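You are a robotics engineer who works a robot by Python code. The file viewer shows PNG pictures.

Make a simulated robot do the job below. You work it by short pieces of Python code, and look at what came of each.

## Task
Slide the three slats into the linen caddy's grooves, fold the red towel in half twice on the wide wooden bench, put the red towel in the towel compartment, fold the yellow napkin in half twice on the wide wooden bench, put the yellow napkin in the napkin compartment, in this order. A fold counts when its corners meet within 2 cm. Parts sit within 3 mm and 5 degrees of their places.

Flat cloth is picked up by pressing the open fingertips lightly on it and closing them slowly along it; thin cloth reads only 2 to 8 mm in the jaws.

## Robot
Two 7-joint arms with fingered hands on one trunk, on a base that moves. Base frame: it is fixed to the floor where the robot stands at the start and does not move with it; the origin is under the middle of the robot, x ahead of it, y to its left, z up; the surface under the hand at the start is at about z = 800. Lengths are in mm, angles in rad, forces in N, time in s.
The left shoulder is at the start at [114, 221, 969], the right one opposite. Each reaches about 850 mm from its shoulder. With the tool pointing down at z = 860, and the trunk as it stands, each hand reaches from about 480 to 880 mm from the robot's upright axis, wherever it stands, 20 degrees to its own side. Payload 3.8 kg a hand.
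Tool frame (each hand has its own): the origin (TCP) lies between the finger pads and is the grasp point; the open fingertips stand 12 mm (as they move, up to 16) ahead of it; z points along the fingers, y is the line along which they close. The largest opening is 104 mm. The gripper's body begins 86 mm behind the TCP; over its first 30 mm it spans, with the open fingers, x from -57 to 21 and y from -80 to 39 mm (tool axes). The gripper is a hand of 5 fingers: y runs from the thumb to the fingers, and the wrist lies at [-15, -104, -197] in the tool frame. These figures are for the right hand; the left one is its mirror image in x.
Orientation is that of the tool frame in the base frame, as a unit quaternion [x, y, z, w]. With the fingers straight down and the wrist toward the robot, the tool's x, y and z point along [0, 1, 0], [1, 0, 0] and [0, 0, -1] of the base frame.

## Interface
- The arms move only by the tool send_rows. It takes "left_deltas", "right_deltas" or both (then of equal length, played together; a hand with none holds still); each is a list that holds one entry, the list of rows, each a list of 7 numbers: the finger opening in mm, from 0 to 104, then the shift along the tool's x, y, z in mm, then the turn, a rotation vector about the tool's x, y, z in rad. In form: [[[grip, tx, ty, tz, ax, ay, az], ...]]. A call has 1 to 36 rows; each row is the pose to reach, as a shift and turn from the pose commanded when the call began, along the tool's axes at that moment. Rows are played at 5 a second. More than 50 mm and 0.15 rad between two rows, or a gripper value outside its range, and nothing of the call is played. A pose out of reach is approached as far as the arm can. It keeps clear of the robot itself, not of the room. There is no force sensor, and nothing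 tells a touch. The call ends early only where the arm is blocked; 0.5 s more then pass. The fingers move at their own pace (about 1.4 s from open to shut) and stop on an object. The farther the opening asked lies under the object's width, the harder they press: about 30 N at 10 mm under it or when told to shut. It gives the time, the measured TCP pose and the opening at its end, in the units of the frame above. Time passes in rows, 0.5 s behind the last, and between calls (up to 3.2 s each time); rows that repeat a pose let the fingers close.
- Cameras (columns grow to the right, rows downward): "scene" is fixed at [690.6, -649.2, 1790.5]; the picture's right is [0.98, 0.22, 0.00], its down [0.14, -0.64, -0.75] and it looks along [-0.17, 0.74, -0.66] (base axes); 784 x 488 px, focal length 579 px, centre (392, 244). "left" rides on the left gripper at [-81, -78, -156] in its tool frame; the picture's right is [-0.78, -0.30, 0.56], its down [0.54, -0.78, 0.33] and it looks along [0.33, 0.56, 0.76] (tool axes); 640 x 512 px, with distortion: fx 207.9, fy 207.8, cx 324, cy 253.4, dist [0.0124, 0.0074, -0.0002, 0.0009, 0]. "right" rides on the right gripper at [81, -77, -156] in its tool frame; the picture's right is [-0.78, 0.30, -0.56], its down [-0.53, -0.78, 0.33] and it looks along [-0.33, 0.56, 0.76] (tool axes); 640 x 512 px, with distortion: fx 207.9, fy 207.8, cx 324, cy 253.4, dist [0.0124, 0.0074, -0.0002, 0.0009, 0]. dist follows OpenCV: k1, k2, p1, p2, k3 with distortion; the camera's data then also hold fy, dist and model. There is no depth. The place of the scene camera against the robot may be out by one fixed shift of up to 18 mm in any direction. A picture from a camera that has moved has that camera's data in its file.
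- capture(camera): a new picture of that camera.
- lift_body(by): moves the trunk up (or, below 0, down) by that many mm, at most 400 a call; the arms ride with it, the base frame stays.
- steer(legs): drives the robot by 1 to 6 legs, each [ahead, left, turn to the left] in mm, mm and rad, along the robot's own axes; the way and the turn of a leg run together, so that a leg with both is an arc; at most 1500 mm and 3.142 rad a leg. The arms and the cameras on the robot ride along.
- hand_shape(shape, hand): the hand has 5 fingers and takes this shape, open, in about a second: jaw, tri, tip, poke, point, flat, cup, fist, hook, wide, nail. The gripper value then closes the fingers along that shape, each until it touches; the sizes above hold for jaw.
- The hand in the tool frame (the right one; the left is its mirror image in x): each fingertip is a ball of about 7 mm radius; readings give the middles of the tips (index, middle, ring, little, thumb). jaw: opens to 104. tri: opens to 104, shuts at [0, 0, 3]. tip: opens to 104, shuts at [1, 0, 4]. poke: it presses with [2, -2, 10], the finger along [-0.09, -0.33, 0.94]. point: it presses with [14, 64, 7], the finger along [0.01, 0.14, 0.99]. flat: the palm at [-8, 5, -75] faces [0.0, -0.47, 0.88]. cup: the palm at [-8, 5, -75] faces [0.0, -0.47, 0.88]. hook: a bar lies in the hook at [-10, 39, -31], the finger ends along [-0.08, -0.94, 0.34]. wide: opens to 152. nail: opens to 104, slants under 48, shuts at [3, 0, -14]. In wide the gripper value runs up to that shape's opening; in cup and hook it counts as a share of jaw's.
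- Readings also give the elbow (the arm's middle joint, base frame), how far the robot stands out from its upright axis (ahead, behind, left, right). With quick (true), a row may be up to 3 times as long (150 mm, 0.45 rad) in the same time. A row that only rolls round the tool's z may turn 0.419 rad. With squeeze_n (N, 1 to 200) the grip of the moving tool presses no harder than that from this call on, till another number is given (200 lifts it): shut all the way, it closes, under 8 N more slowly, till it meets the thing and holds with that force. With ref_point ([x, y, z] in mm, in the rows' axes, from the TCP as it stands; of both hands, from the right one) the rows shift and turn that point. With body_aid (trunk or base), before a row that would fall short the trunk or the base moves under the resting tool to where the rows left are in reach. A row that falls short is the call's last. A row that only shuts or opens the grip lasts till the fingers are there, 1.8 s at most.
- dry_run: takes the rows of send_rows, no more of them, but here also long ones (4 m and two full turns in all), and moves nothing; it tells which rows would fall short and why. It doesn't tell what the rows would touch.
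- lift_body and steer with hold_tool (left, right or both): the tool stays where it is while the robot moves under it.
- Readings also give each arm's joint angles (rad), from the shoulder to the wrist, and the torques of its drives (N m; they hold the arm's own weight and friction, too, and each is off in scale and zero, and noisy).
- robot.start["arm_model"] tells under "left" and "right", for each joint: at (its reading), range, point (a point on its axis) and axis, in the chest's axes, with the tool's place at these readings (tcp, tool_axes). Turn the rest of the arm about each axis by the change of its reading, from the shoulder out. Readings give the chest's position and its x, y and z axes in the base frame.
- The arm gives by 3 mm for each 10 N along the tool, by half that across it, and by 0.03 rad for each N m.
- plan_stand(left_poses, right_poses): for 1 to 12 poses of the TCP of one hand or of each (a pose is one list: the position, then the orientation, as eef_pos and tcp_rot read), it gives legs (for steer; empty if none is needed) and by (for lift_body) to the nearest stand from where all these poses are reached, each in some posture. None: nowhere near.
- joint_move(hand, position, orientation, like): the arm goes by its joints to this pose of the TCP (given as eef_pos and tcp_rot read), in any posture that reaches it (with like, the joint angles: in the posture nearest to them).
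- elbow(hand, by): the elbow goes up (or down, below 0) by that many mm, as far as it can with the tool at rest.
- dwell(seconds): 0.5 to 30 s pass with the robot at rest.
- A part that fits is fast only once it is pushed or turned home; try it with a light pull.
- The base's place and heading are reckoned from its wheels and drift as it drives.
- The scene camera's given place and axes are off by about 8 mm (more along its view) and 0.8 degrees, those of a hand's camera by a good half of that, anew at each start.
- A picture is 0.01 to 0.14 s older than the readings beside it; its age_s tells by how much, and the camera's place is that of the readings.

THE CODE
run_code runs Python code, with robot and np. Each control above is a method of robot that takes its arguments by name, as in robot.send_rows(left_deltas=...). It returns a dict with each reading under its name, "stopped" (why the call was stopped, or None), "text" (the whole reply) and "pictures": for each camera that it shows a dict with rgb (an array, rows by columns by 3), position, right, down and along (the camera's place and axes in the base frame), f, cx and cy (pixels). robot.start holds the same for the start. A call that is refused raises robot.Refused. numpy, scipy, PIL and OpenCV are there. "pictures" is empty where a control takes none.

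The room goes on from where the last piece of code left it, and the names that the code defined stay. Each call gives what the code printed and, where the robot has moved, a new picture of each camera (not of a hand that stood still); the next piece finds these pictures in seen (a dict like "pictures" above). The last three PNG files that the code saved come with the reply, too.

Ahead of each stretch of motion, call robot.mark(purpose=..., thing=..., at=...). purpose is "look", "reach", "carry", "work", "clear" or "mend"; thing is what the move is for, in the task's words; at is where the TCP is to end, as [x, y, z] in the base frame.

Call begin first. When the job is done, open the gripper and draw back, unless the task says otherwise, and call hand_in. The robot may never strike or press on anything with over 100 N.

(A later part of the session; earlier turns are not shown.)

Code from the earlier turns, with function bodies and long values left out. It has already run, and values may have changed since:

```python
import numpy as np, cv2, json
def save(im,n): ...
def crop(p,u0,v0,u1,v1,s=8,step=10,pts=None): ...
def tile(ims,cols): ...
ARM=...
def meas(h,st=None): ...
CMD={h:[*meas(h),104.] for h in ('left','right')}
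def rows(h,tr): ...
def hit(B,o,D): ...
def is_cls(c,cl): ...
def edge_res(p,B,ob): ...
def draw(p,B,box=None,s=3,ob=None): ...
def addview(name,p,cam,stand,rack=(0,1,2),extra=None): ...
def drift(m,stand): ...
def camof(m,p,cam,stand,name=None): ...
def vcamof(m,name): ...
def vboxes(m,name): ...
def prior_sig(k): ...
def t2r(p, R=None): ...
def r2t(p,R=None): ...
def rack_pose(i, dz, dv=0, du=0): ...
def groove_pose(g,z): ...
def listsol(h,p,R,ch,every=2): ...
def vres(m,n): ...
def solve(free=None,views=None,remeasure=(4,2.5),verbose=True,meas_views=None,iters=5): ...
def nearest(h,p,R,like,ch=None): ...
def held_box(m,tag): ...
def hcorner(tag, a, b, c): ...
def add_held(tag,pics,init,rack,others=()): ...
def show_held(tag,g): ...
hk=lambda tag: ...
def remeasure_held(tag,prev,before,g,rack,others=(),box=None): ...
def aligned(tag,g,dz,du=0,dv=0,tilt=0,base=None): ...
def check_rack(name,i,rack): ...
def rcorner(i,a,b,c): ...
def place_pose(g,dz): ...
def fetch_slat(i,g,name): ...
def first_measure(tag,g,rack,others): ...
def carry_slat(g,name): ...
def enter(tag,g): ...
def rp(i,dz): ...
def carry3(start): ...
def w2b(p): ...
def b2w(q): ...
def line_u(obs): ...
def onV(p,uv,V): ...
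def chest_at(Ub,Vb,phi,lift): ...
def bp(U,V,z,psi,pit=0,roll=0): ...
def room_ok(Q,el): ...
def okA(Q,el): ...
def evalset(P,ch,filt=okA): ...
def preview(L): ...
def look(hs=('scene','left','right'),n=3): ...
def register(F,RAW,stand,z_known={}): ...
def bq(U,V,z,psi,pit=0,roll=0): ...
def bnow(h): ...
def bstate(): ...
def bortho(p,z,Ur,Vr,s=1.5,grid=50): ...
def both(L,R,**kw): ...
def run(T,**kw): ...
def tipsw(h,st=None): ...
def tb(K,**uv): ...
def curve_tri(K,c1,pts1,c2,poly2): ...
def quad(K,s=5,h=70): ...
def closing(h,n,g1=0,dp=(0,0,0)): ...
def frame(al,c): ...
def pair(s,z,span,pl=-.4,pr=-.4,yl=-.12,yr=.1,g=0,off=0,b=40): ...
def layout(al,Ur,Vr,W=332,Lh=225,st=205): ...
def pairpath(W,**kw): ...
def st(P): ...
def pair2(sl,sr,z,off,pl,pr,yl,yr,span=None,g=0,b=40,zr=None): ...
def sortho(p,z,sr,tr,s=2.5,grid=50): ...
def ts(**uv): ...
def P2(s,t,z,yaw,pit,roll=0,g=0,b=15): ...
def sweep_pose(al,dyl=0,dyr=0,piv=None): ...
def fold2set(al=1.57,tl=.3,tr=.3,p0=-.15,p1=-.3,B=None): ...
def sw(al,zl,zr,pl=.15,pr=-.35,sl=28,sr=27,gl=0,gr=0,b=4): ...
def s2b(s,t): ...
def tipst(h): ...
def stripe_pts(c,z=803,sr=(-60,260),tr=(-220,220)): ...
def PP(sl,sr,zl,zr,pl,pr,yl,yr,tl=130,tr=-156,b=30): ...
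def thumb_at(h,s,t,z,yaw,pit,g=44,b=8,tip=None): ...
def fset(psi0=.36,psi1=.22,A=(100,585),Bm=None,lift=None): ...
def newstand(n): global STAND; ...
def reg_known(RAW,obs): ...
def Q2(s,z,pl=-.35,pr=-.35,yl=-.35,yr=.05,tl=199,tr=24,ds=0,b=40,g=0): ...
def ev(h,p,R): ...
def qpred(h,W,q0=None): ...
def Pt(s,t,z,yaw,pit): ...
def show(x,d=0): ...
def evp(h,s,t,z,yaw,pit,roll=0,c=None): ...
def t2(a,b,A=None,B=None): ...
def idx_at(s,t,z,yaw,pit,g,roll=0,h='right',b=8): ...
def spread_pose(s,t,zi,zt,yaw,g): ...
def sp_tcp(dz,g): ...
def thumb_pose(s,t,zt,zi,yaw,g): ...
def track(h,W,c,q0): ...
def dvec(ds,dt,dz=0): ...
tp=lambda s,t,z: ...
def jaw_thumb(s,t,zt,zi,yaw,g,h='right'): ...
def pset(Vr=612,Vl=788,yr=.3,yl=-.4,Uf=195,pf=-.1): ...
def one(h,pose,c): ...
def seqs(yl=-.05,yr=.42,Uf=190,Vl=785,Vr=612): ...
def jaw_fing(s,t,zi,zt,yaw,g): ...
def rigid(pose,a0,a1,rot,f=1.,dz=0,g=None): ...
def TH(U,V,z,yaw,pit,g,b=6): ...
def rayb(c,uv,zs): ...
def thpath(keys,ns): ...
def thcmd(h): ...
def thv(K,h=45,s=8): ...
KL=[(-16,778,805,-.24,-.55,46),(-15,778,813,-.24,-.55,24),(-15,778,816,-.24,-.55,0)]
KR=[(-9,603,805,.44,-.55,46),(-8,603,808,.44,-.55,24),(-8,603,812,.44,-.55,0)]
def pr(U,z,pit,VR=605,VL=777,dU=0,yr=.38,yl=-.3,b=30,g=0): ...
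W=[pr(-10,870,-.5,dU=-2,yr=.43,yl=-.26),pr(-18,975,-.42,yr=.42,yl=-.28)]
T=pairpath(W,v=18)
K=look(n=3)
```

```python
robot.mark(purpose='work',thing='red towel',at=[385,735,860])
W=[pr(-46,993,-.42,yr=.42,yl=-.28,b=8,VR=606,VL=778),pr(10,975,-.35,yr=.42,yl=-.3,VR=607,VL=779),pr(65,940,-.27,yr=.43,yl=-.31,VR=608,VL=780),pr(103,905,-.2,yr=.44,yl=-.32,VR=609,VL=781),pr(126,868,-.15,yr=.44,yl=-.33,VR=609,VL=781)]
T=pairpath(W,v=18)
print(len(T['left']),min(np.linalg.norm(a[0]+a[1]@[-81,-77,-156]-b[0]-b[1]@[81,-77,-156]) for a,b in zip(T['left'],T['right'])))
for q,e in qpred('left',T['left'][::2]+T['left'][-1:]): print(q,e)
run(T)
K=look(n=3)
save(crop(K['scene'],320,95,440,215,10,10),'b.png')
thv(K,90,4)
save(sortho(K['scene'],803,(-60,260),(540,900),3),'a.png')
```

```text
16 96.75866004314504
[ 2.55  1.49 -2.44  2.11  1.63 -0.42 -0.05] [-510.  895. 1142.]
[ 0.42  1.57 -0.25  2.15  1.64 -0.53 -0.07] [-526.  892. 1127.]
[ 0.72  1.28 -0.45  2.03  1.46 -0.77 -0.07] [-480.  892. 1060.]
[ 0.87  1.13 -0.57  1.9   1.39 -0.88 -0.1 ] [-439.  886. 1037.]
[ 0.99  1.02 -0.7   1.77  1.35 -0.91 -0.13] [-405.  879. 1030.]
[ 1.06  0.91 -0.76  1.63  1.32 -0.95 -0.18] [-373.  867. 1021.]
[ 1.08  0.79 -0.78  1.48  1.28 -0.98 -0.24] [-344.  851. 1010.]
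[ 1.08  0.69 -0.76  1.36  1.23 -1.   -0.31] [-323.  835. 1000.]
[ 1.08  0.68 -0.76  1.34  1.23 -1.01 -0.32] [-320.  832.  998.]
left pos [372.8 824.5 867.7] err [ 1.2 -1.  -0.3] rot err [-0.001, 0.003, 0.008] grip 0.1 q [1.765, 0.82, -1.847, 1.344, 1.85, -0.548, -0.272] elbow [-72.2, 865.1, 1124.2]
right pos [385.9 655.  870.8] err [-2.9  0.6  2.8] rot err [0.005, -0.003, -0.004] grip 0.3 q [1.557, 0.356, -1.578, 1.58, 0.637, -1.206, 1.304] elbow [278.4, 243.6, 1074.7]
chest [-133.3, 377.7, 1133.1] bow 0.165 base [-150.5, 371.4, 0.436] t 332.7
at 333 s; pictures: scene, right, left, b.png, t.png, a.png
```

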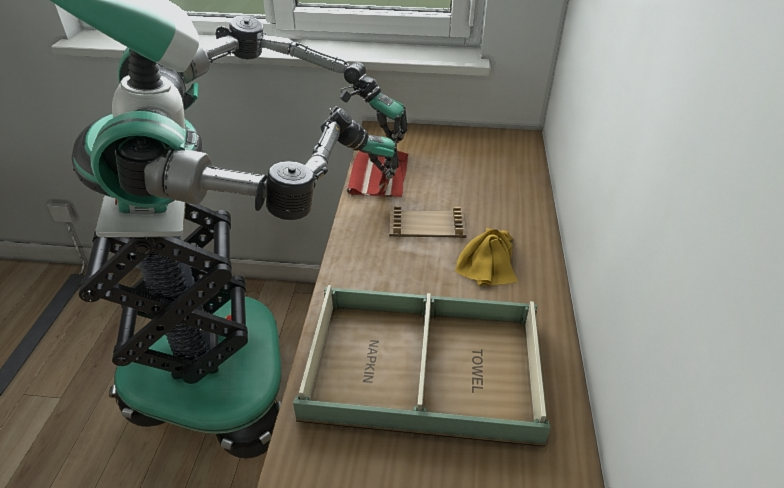

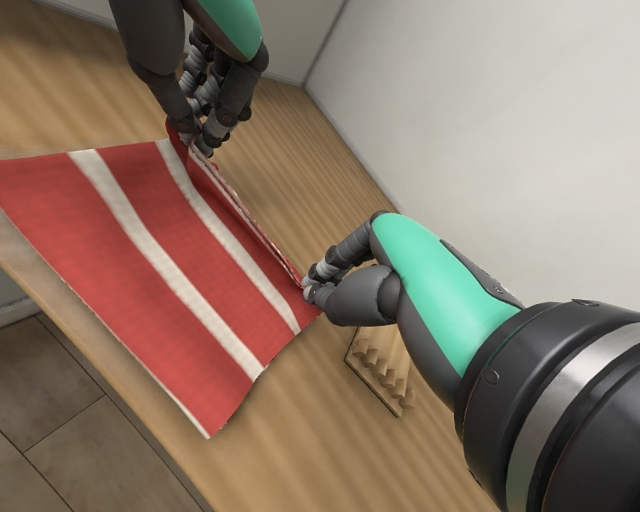

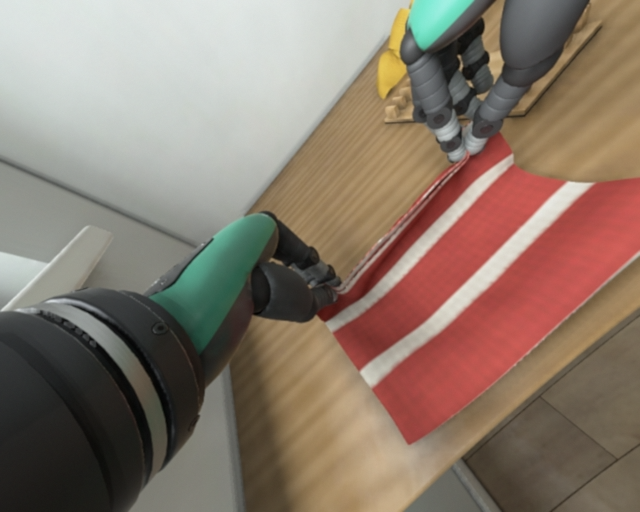

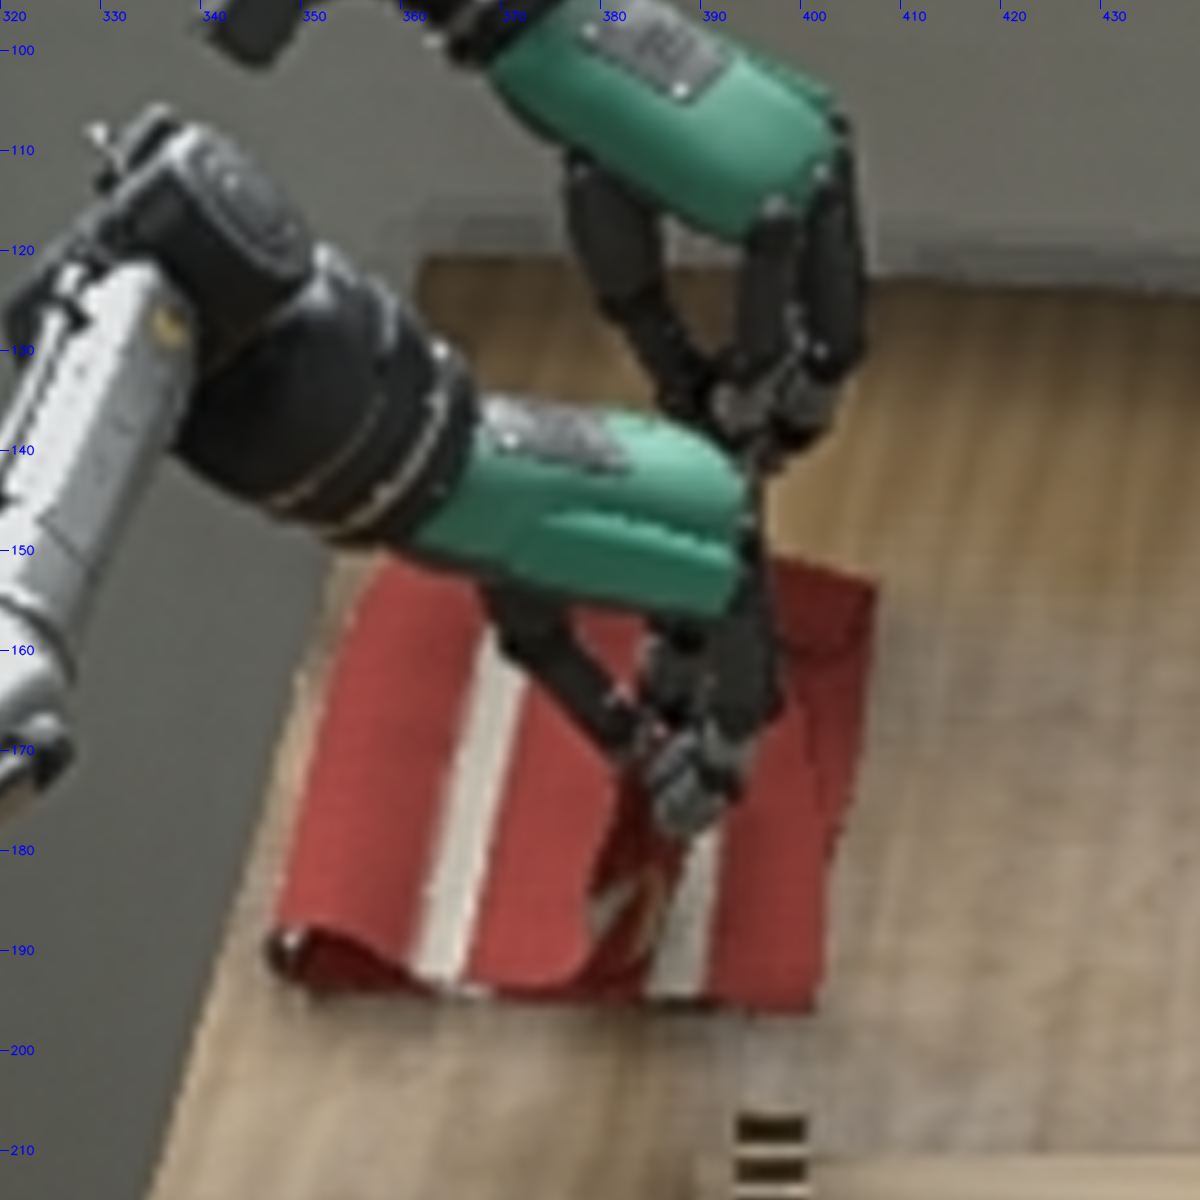

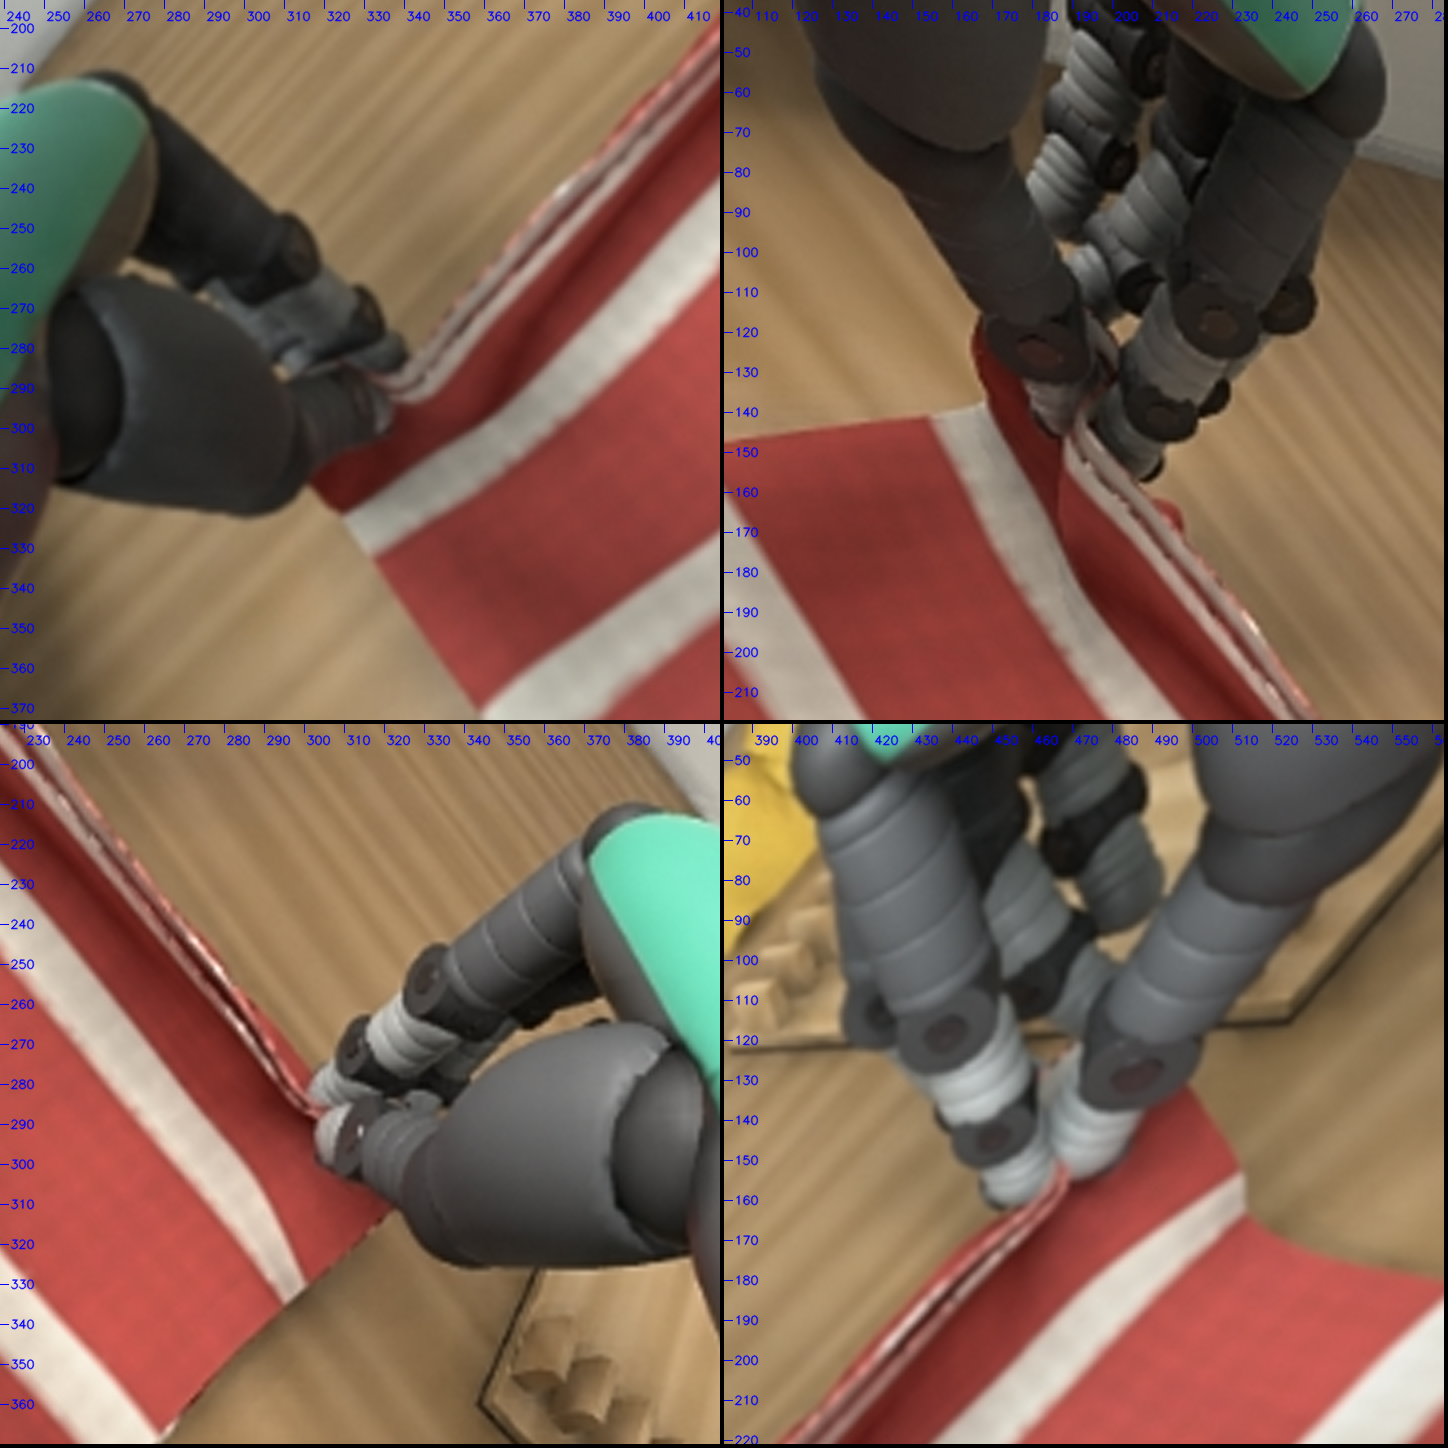

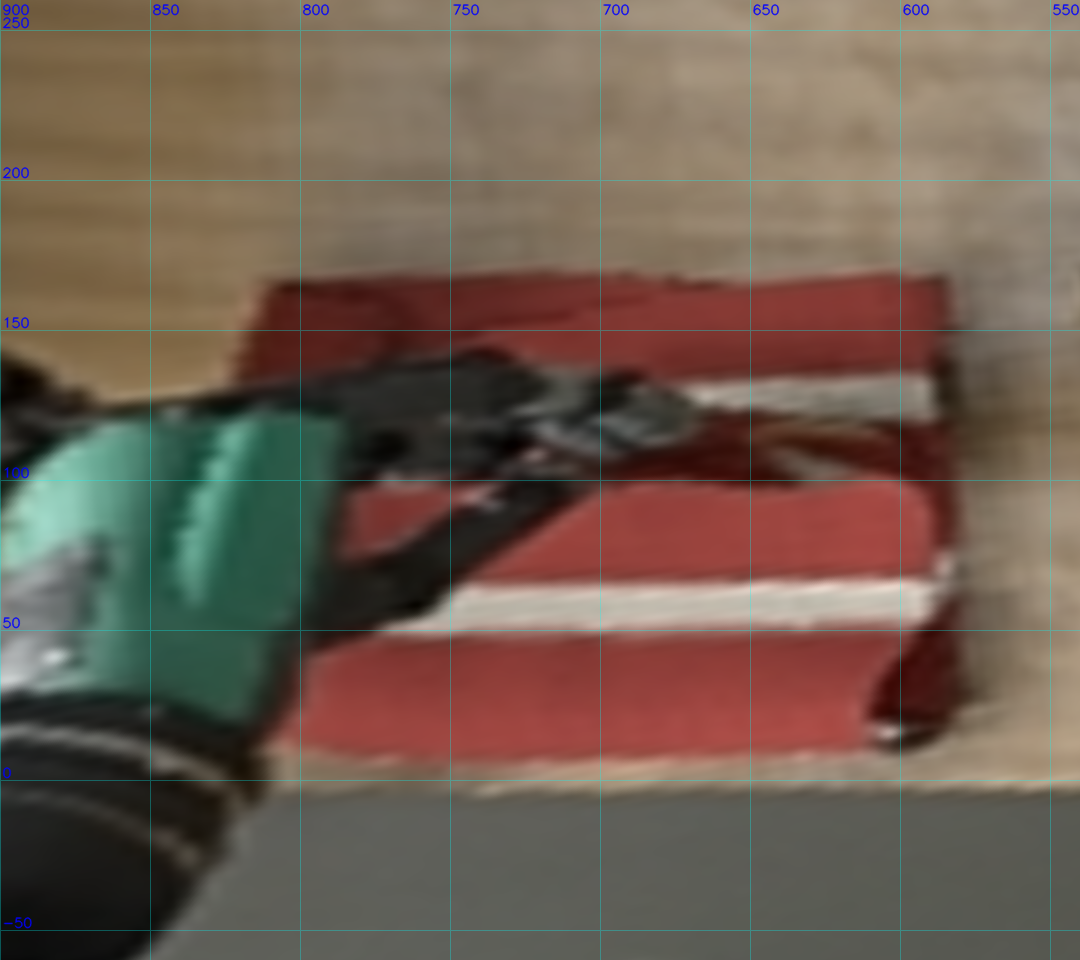

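```python
K=look(n=6)
save(crop(K['scene'],340,165,410,205,20,5),'b.png')
save(np.hstack([sortho(K[c],810,(-20,180),(560,840),3,20) for c in ('left','right')]),'a.png')
for h in ('left','right'): print(h,w2b(tipsw(h)).round(1).tolist(),w2b(r2t(meas(h)[0])).round(1))
print(tb(K,right=(211,437),scene=(347.5,188.5)))
print(tb(K,left=(410,443),right=(0,161)))
print('S2 spine',tb(K,left=(367,381),right=(81,151)))
print('S2 hem',tb(K,left=(581,182),right=(259,375)))
print('S1 spine',tb(K,left=(329,328),right=(161,140)))
print('S1 hem',tb(K,left=(513,159),right=(298,333)))
```

```text
left [[126.9, 772.2, 864.0], [134.8, 786.4, 862.4], [136.1, 807.0, 867.2], [141.0, 820.7, 879.6], [123.2, 782.9, 864.2]] [127.1 779.8 867.7]
right [[125.0, 620.2, 866.9], [130.4, 606.5, 867.8], [134.4, 585.0, 870.0], [141.9, 571.9, 883.3], [119.7, 611.0, 868.0]] [123.2 609.9 870.8]
(array([ 16. , 584.6, 818.2]), [[-0.7, 1.1], [0.2, -0.0]])
(array([ 22.6, 811.8, 815.2]), [[-3.6, -6.6], [-11.6, -0.2]])
S2 spine (array([ 63.1, 812.2, 822.7]), [[0.4, 0.5], [0.8, -0.1]])
S2 hem (array([ 63.9, 585.7, 811.8]), [[2.1, 0.7], [1.2, -1.2]])
S1 spine (array([117.5, 812.1, 834.5]), [[0.8, 0.9], [1.2, -0.5]])
S1 hem (array([106.9, 588. , 828.5]), [[1.1, 0.6], [0.8, -0.7]])
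at 333 s; pictures: b.png, a.png
```

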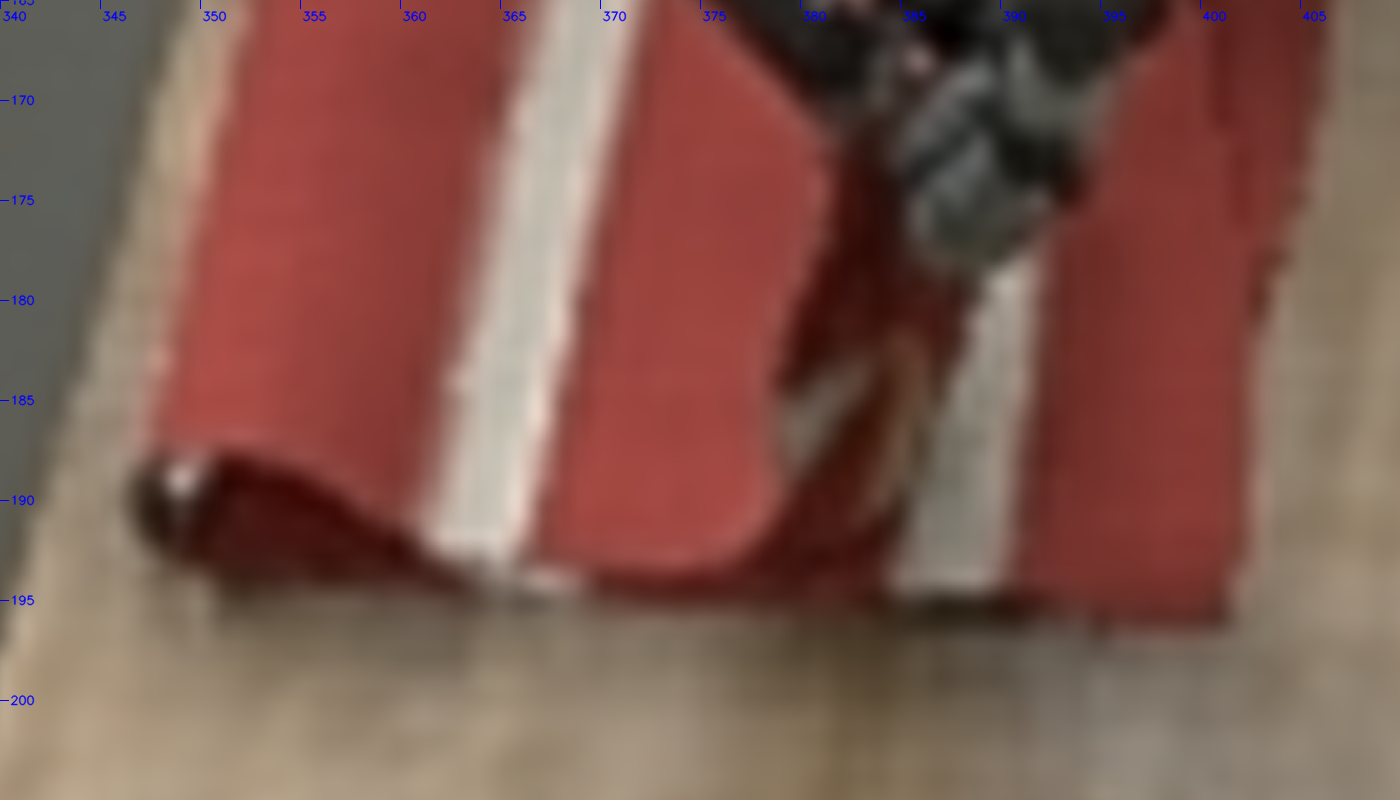

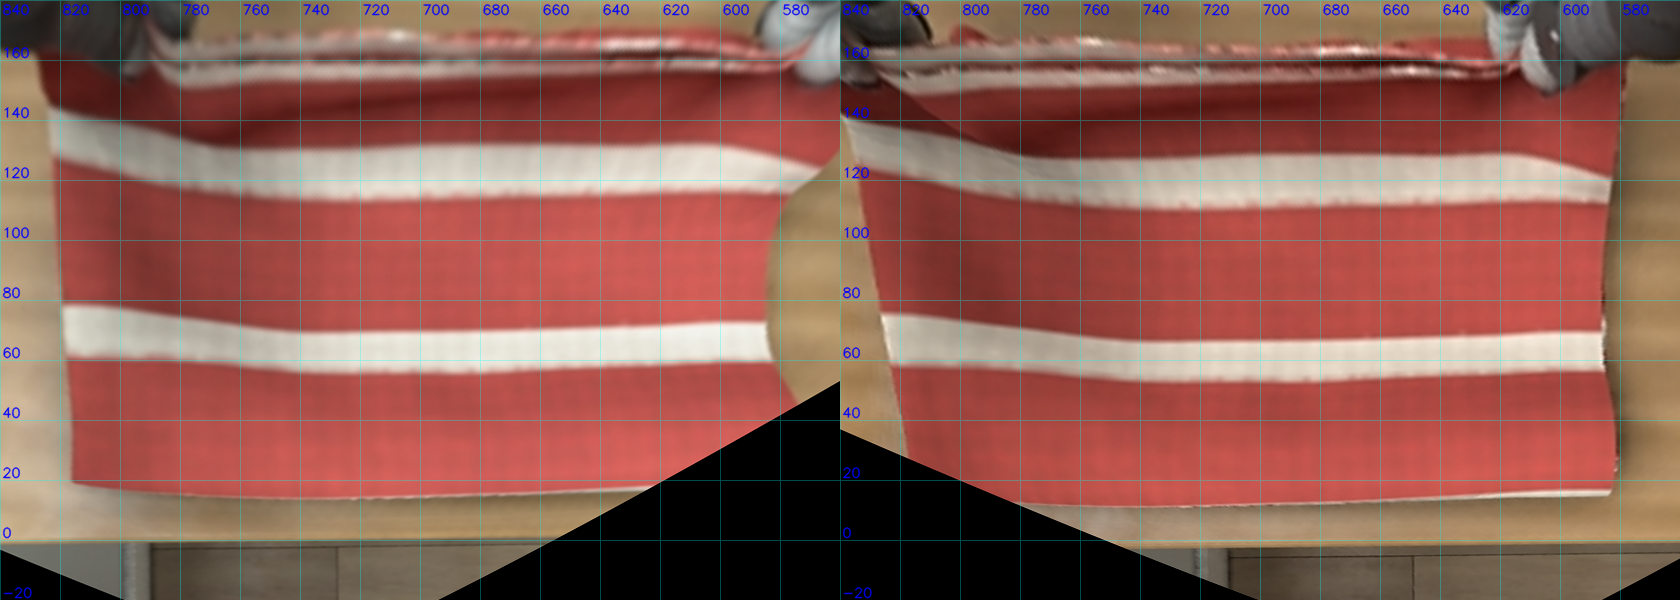

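```python
robot.mark(purpose='mend',thing='red towel',at=[372,735,870])
kw=dict(yr=.44,yl=-.33,VR=609,VL=780)
W=[pr(95,900,-.2,**kw),pr(57,936,-.25,b=4,**kw),pr(87,902,-.2,**kw),pr(113,868,-.15,**kw)]
T=pairpath(W,v=18)
print(len(T['left']))
run(T)
K=look(n=5)
save(crop(K['scene'],340,145,410,205,16,5),'b.png')
save(np.hstack([sortho(K[c],810,(-20,180),(560,840),3,20) for c in ('left','right')]),'a.png')
```

```text
13
left pos [358.3 822.8 867.5] err [-0.5 -0.4 -0.5] rot err [0.0, 0.002, 0.004] grip 0.1 q [1.782, 0.866, -1.88, 1.414, 1.834, -0.525, -0.253] elbow [-83.2, 866.8, 1130.4]
right pos [373.4 651.9 869.5] err [-2.4 -1.2  1.5] rot err [0.008, -0.005, 0.001] grip 0.3 q [1.553, 0.363, -1.593, 1.623, 0.621, -1.223, 1.339] elbow [281.2, 240.2, 1077.2]
chest [-134.2, 378.7, 1134.1] bow 0.162 base [-150.4, 371.5, 0.436] t 335.8
at 336 s; pictures: scene, right, left, b.png, a.png
```

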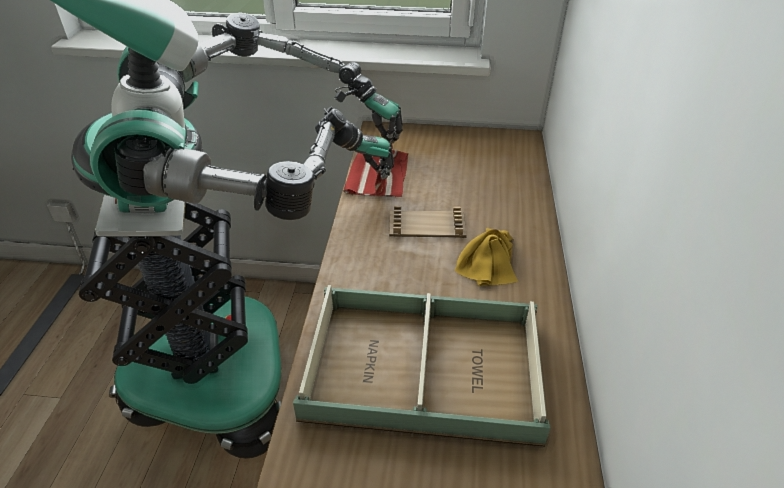

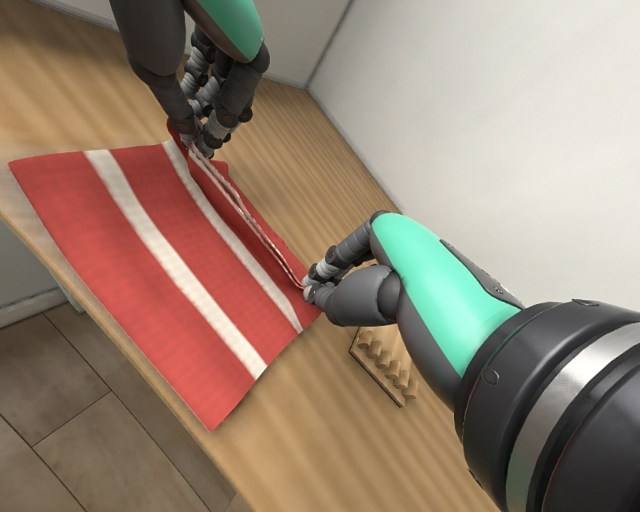

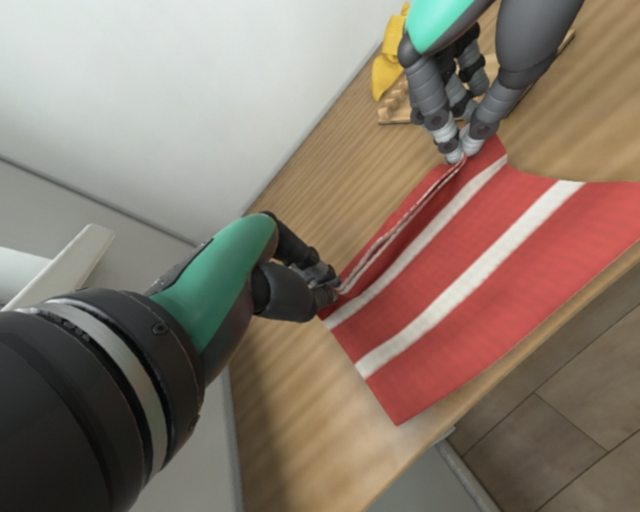

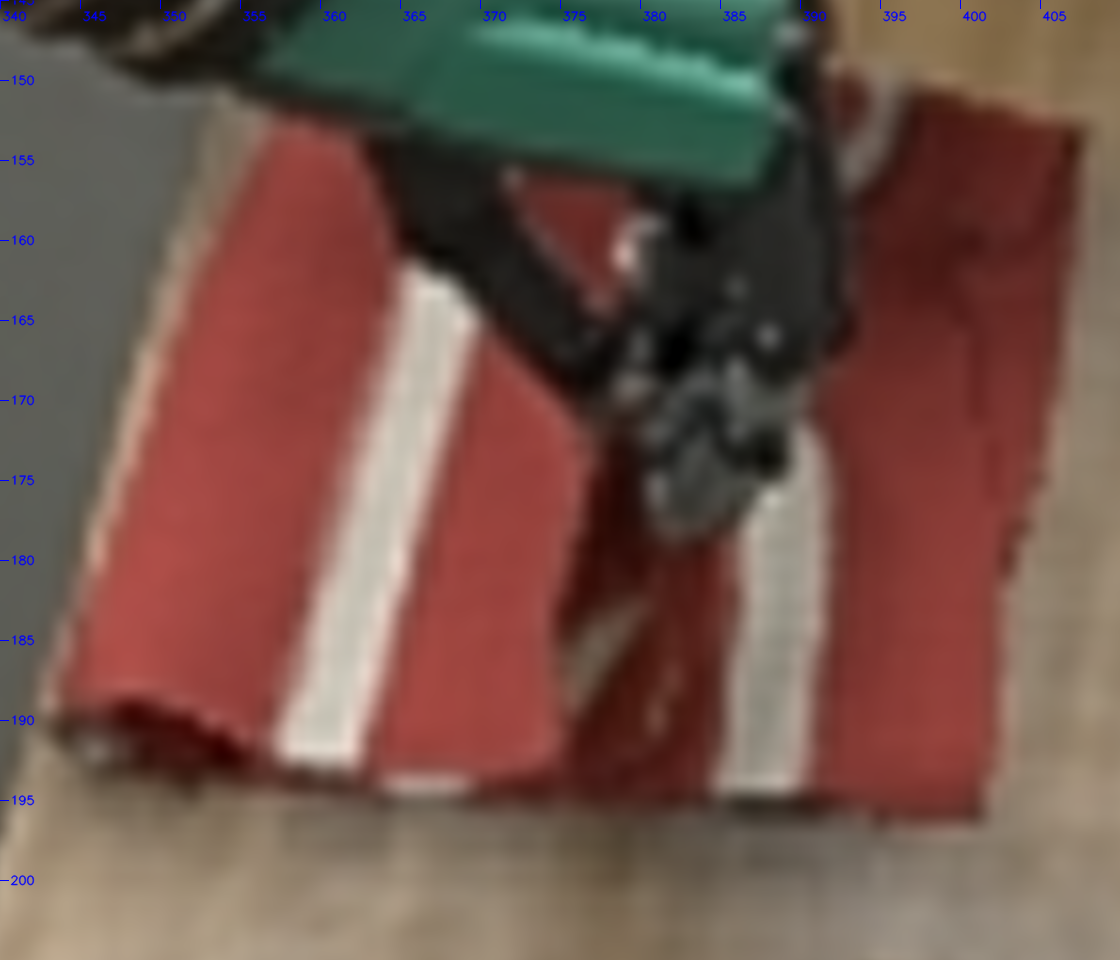

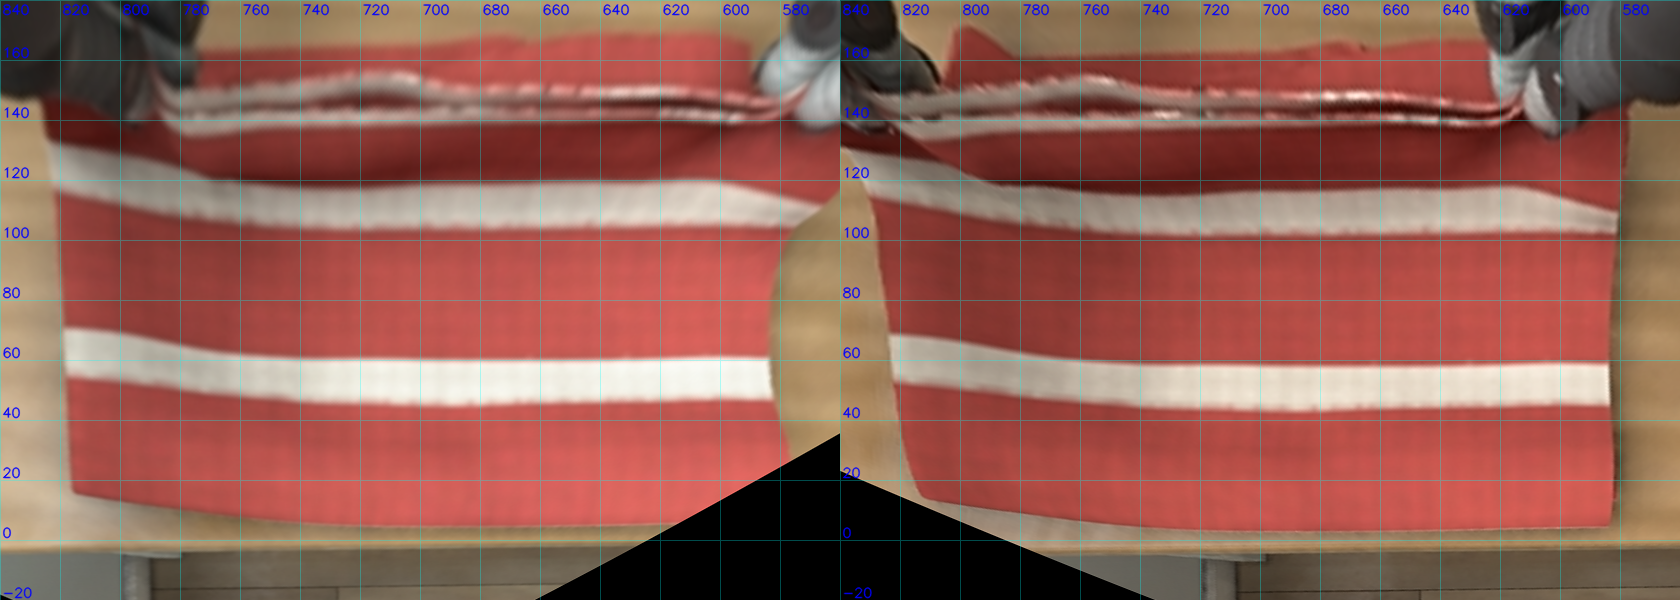

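```python
robot.mark(purpose='work',thing='red towel',at=[405,740,828])
W=[(P2(131,780,850,-.33,-.05,0,0,10),P2(131,609,846,.44,-.05,0,0,10)),(P2(146,780,834,-.33,.04,0,0,10),P2(145,609,826,.44,.04,0,0,10))]
T=pairpath(W,v=12)
def thof(h,pose):
    p,R,g=pose[:3];return w2b(r2t(p+R@np.array([0,-g/2-7.4,2.8])))
l=thof('left',T['left'][-1]);r=thof('right',T['right'][-1]);print(l,r)
T['left']+=thpath([(*l,-.33,.04,0),(*(l+[1,0,1]),-.33,0,30),(*(l+[0,0,12]),-.33,-.08,52),(*(l+[-22,0,42]),-.33,-.2,60)],[4,3,3])
T['right']+=thpath([(*r,.44,.04,0),(*(r+[1,0,1]),.44,0,30),(*(r+[0,0,12]),.44,-.08,52),(*(r+[-22,0,48]),.44,-.2,60)],[4,3,3])
print(len(T['left']),min(np.linalg.norm(a[0]+a[1]@[-81,-77,-156]-b[0]-b[1]@[81,-77,-156]) for a,b in zip(T['left'],T['right'])))
for h in T:
    for q,e in qpred(h,T[h][::3]+T[h][-1:]): print(q,e)
print(robot.dry_run(**{h+'_deltas':[rows(h,T[h])] for h in T})['text'][:200])
```

```text
[138.9  782.43 831.5 ] [138.21 605.8  823.5 ]
17 68.46298917566928
[ 1.77  0.85 -1.87  1.39  1.84 -0.54 -0.26] [-322.  869. 1128.]
[ 1.74  0.71 -1.86  1.21  1.88 -0.64 -0.3 ] [-287.  847. 1122.]
[ 1.72  0.59 -1.86  1.03  1.92 -0.73 -0.35] [-260.  825. 1116.]
[ 1.7   0.57 -1.84  0.99  1.93 -0.71 -0.38] [-255.  820. 1111.]
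[ 1.71  0.58 -1.85  1.01  1.98 -0.65 -0.4 ] [-256.  822. 1114.]
[ 1.77  0.7  -1.88  1.2   1.97 -0.54 -0.36] [-284.  845. 1128.]
[ 1.82  0.75 -1.94  1.28  2.   -0.48 -0.36] [-296.  853. 1139.]
[ 1.56  0.36 -1.6   1.59  0.65 -1.21  1.32] [ -24.  213. 1079.]
[ 1.57  0.31 -1.62  1.43  0.79 -1.14  1.21] [ -25.  227. 1080.]
[ 1.52  0.26 -1.57  1.28  0.86 -1.13  1.08] [ -29.  241. 1068.]
[ 1.51  0.24 -1.56  1.25  0.83 -1.11  1.07] [ -31.  245. 1065.]
[ 1.52  0.25 -1.56  1.26  0.77 -1.08  1.1 ] [ -30.  244. 1067.]
[ 1.52  0.3  -1.52  1.42  0.63 -1.14  1.2 ] [ -27.  228. 1068.]
[ 1.54  0.32 -1.54  1.48  0.6  -1.16  1.25] [ -25.  223. 1075.]
every row is in reach
left fingertips at the last pose, as now bent (base frame): [[399.0, 811.0, 880.0], [407.0, 825.0, 879.0], [404.0, 845.0, 884.0], [407.0, 860.0, 896.0], [394.0, 821.0, 880.0]]
ri
at 336 s; pictures: scene
```

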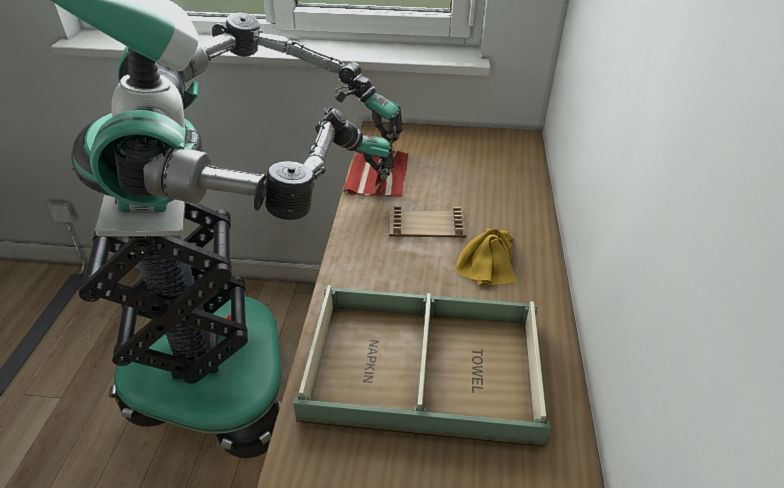

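```python
def camgap(T): return min(np.linalg.norm(a[0]+a[1]@[-81,-77,-156]-b[0]-b[1]@[81,-77,-156]) for a,b in zip(T['left'],T['right']))
yl,yr=-.37,.48
W=[(P2(131,780,850,-.35,-.1,0,0,10),P2(131,609,846,.46,-.1,0,0,10)),(P2(146,780,834,yl,-.06,0,0,10),P2(145,609,826,yr,-.06,0,0,10))]
T=pairpath(W,v=12)
l=thof('left',T['left'][-1]);r=thof('right',T['right'][-1]);print(l,r)
T['left']+=thpath([(*l,yl,-.06,0),(*(l+[1,1,1]),yl,-.09,30),(*(l+[0,3,12]),yl,-.14,52),(*(l+[-22,5,42]),yl,-.22,60)],[4,3,3])
T['right']+=thpath([(*r,yr,-.06,0),(*(r+[1,-1,1]),yr,-.09,30),(*(r+[0,-3,12]),yr,-.14,52),(*(r+[-22,-8,48]),yr,-.22,60)],[4,3,3])
print(len(T['left']),camgap(T))
if camgap(T)>=80:
    run(T)
    K=look(n=5)
    save(crop(K['scene'],340,135,420,205,16,5),'b.png')
    save(np.hstack([sortho(K[c],808,(-20,220),(550,850),2.6,20) for c in ('left','right')]),'a.png')
```

```text
[139.27 782.61 830.76] [138.6  605.67 822.76]
17 88.65048130514926
left pos [396.8 821.7 883. ] err [-0.   0.  -0.7] rot err [0.003, 0.001, 0.002] grip 57.1 q [1.712, 0.782, -1.756, 1.262, 1.946, -0.545, -0.433] elbow [-64.1, 856.4, 1116.1]
right pos [407.9 660.8 883. ] err [-2.7 -1.   1.3] rot err [0.0, -0.002, -0.003] grip 56.3 q [1.571, 0.367, -1.578, 1.546, 0.604, -1.129, 1.264] elbow [280.0, 243.6, 1082.3]
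chest [-133.0, 377.6, 1134.2] bow 0.164 base [-150.5, 371.4, 0.436] t 339.7
at 340 s; pictures: scene, right, left, b.png, a.png
```

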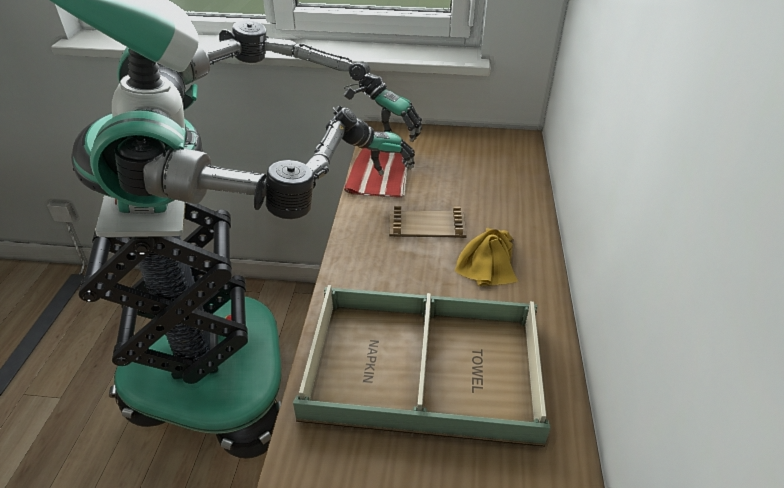

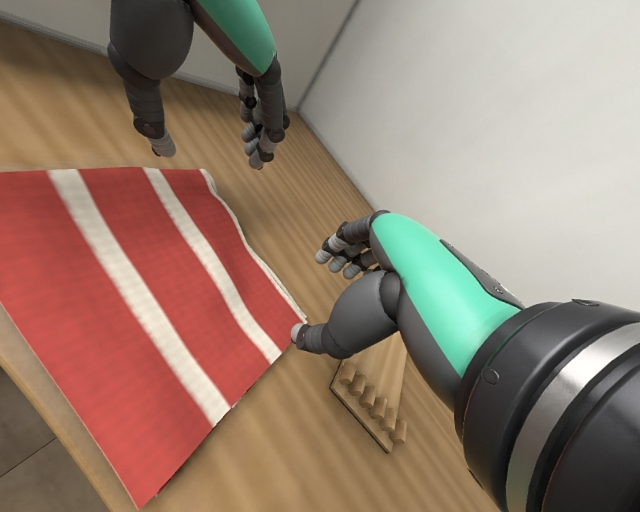

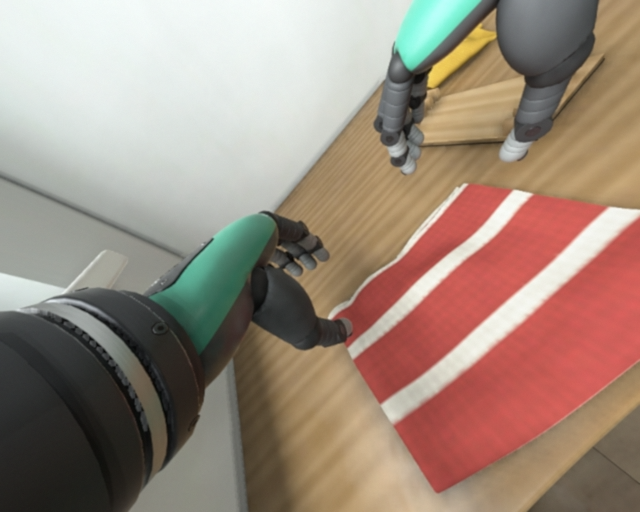

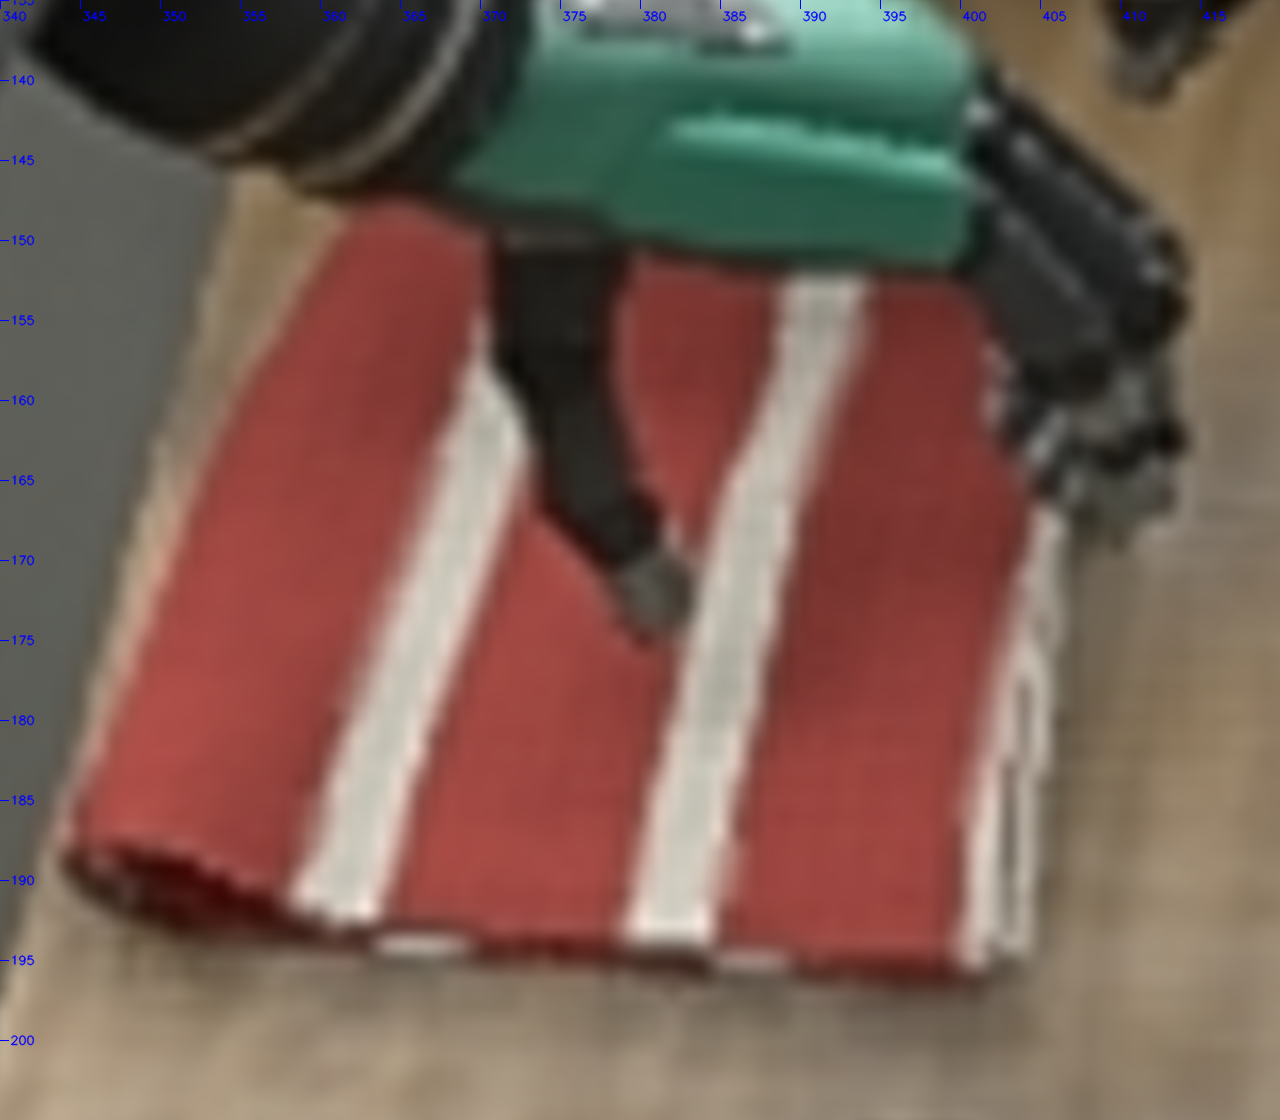

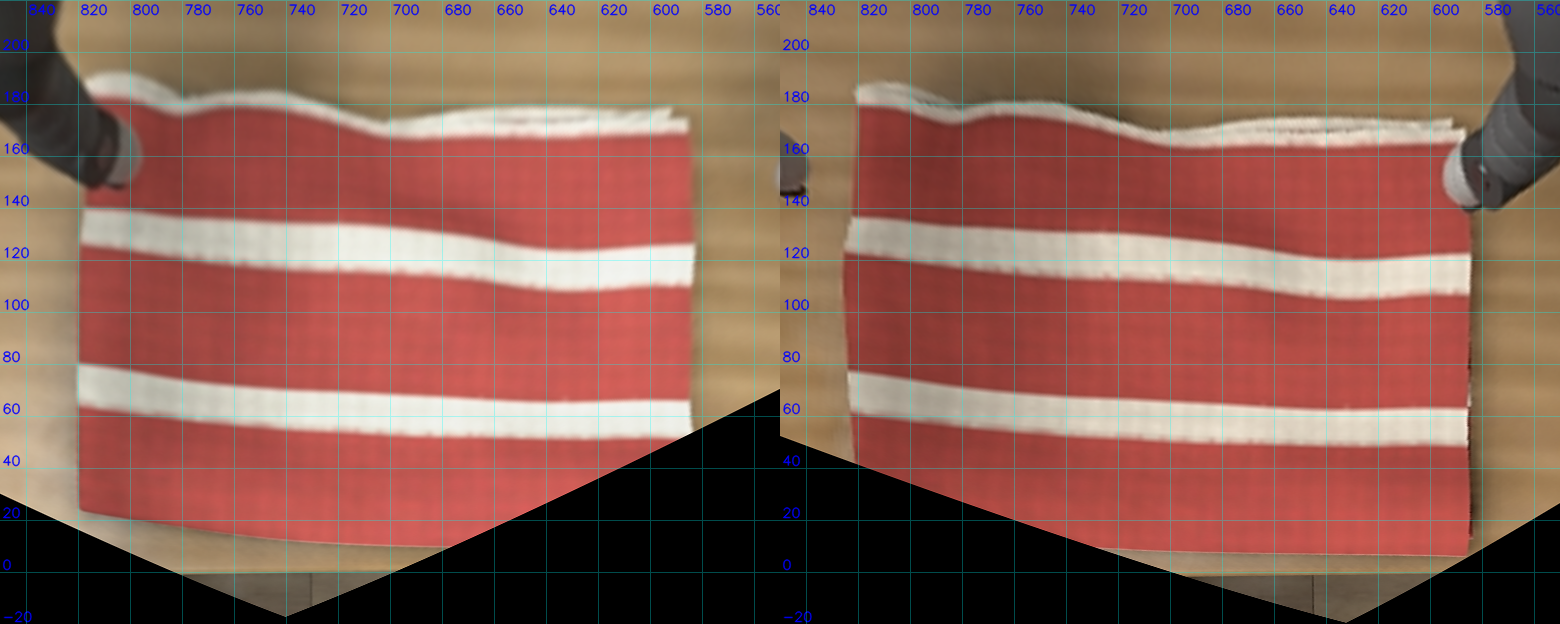

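```python
save(tile([crop(K['left'],315,290,375,350,11,10),crop(K['right'],180,150,240,210,11,10),crop(K['left'],435,160,495,220,11,10),crop(K['right'],270,290,330,350,11,10)],2),'t.png')
print('S2 spine',tb(K,left=(388,414),right=(63,170)))
print('S1 spine',tb(K,left=(351,353),right=(151,168)))
print('A spine',tb(K,left=(329,315),right=(205,169)))
print('A hem outer',tb(K,left=(468,184),scene=(401.5,195.5)))
print('A hem inner',tb(K,left=(463,184),scene=(404.3,194.5)))
print('crest hem',tb(K,right=(139,509),scene=(344,188)))
print('crest spine',rayb('left',(438,493),(835,825,815,805)),rayb('scene',(361.5,149),(835,825,815,805)))
print('S2 hem',tb(K,right=(221,417),scene=(361,192)))
```

```text
S2 spine (array([ 68.4, 815.4, 816.1]), [[0.7, 0.9], [1.4, -0.2]])
S1 spine (array([124.1, 811.7, 821.3]), [[0.6, 0.7], [0.9, -0.3]])
A spine (array([178.7, 809. , 820.4]), [[0.5, 0.5], [0.6, -0.3]])
A hem outer (array([169.1, 585. , 806.4]), [[0.7, 0.1], [0.2, -0.1]])
A hem inner (array([175.2, 587.3, 807.7]), [[-1.0, -0.1], [-0.3, 0.2]])
crest hem (array([  5.8, 587.9, 816.7]), [[-2.4, 3.2], [0.4, 0.0]])
crest spine [[23.0, 809.0, 835.0], [23.0, 812.0, 825.0], [23.0, 816.0, 815.0], [24.0, 820.0, 805.0]] [[28.0, 768.0, 835.0], [26.0, 784.0, 825.0], [23.0, 800.0, 815.0], [20.0, 816.0, 805.0]]
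S2 hem (array([ 54.2, 586.1, 808.3]), [[-1.0, 1.5], [0.3, -0.1]])
at 340 s; pictures: t.png
```

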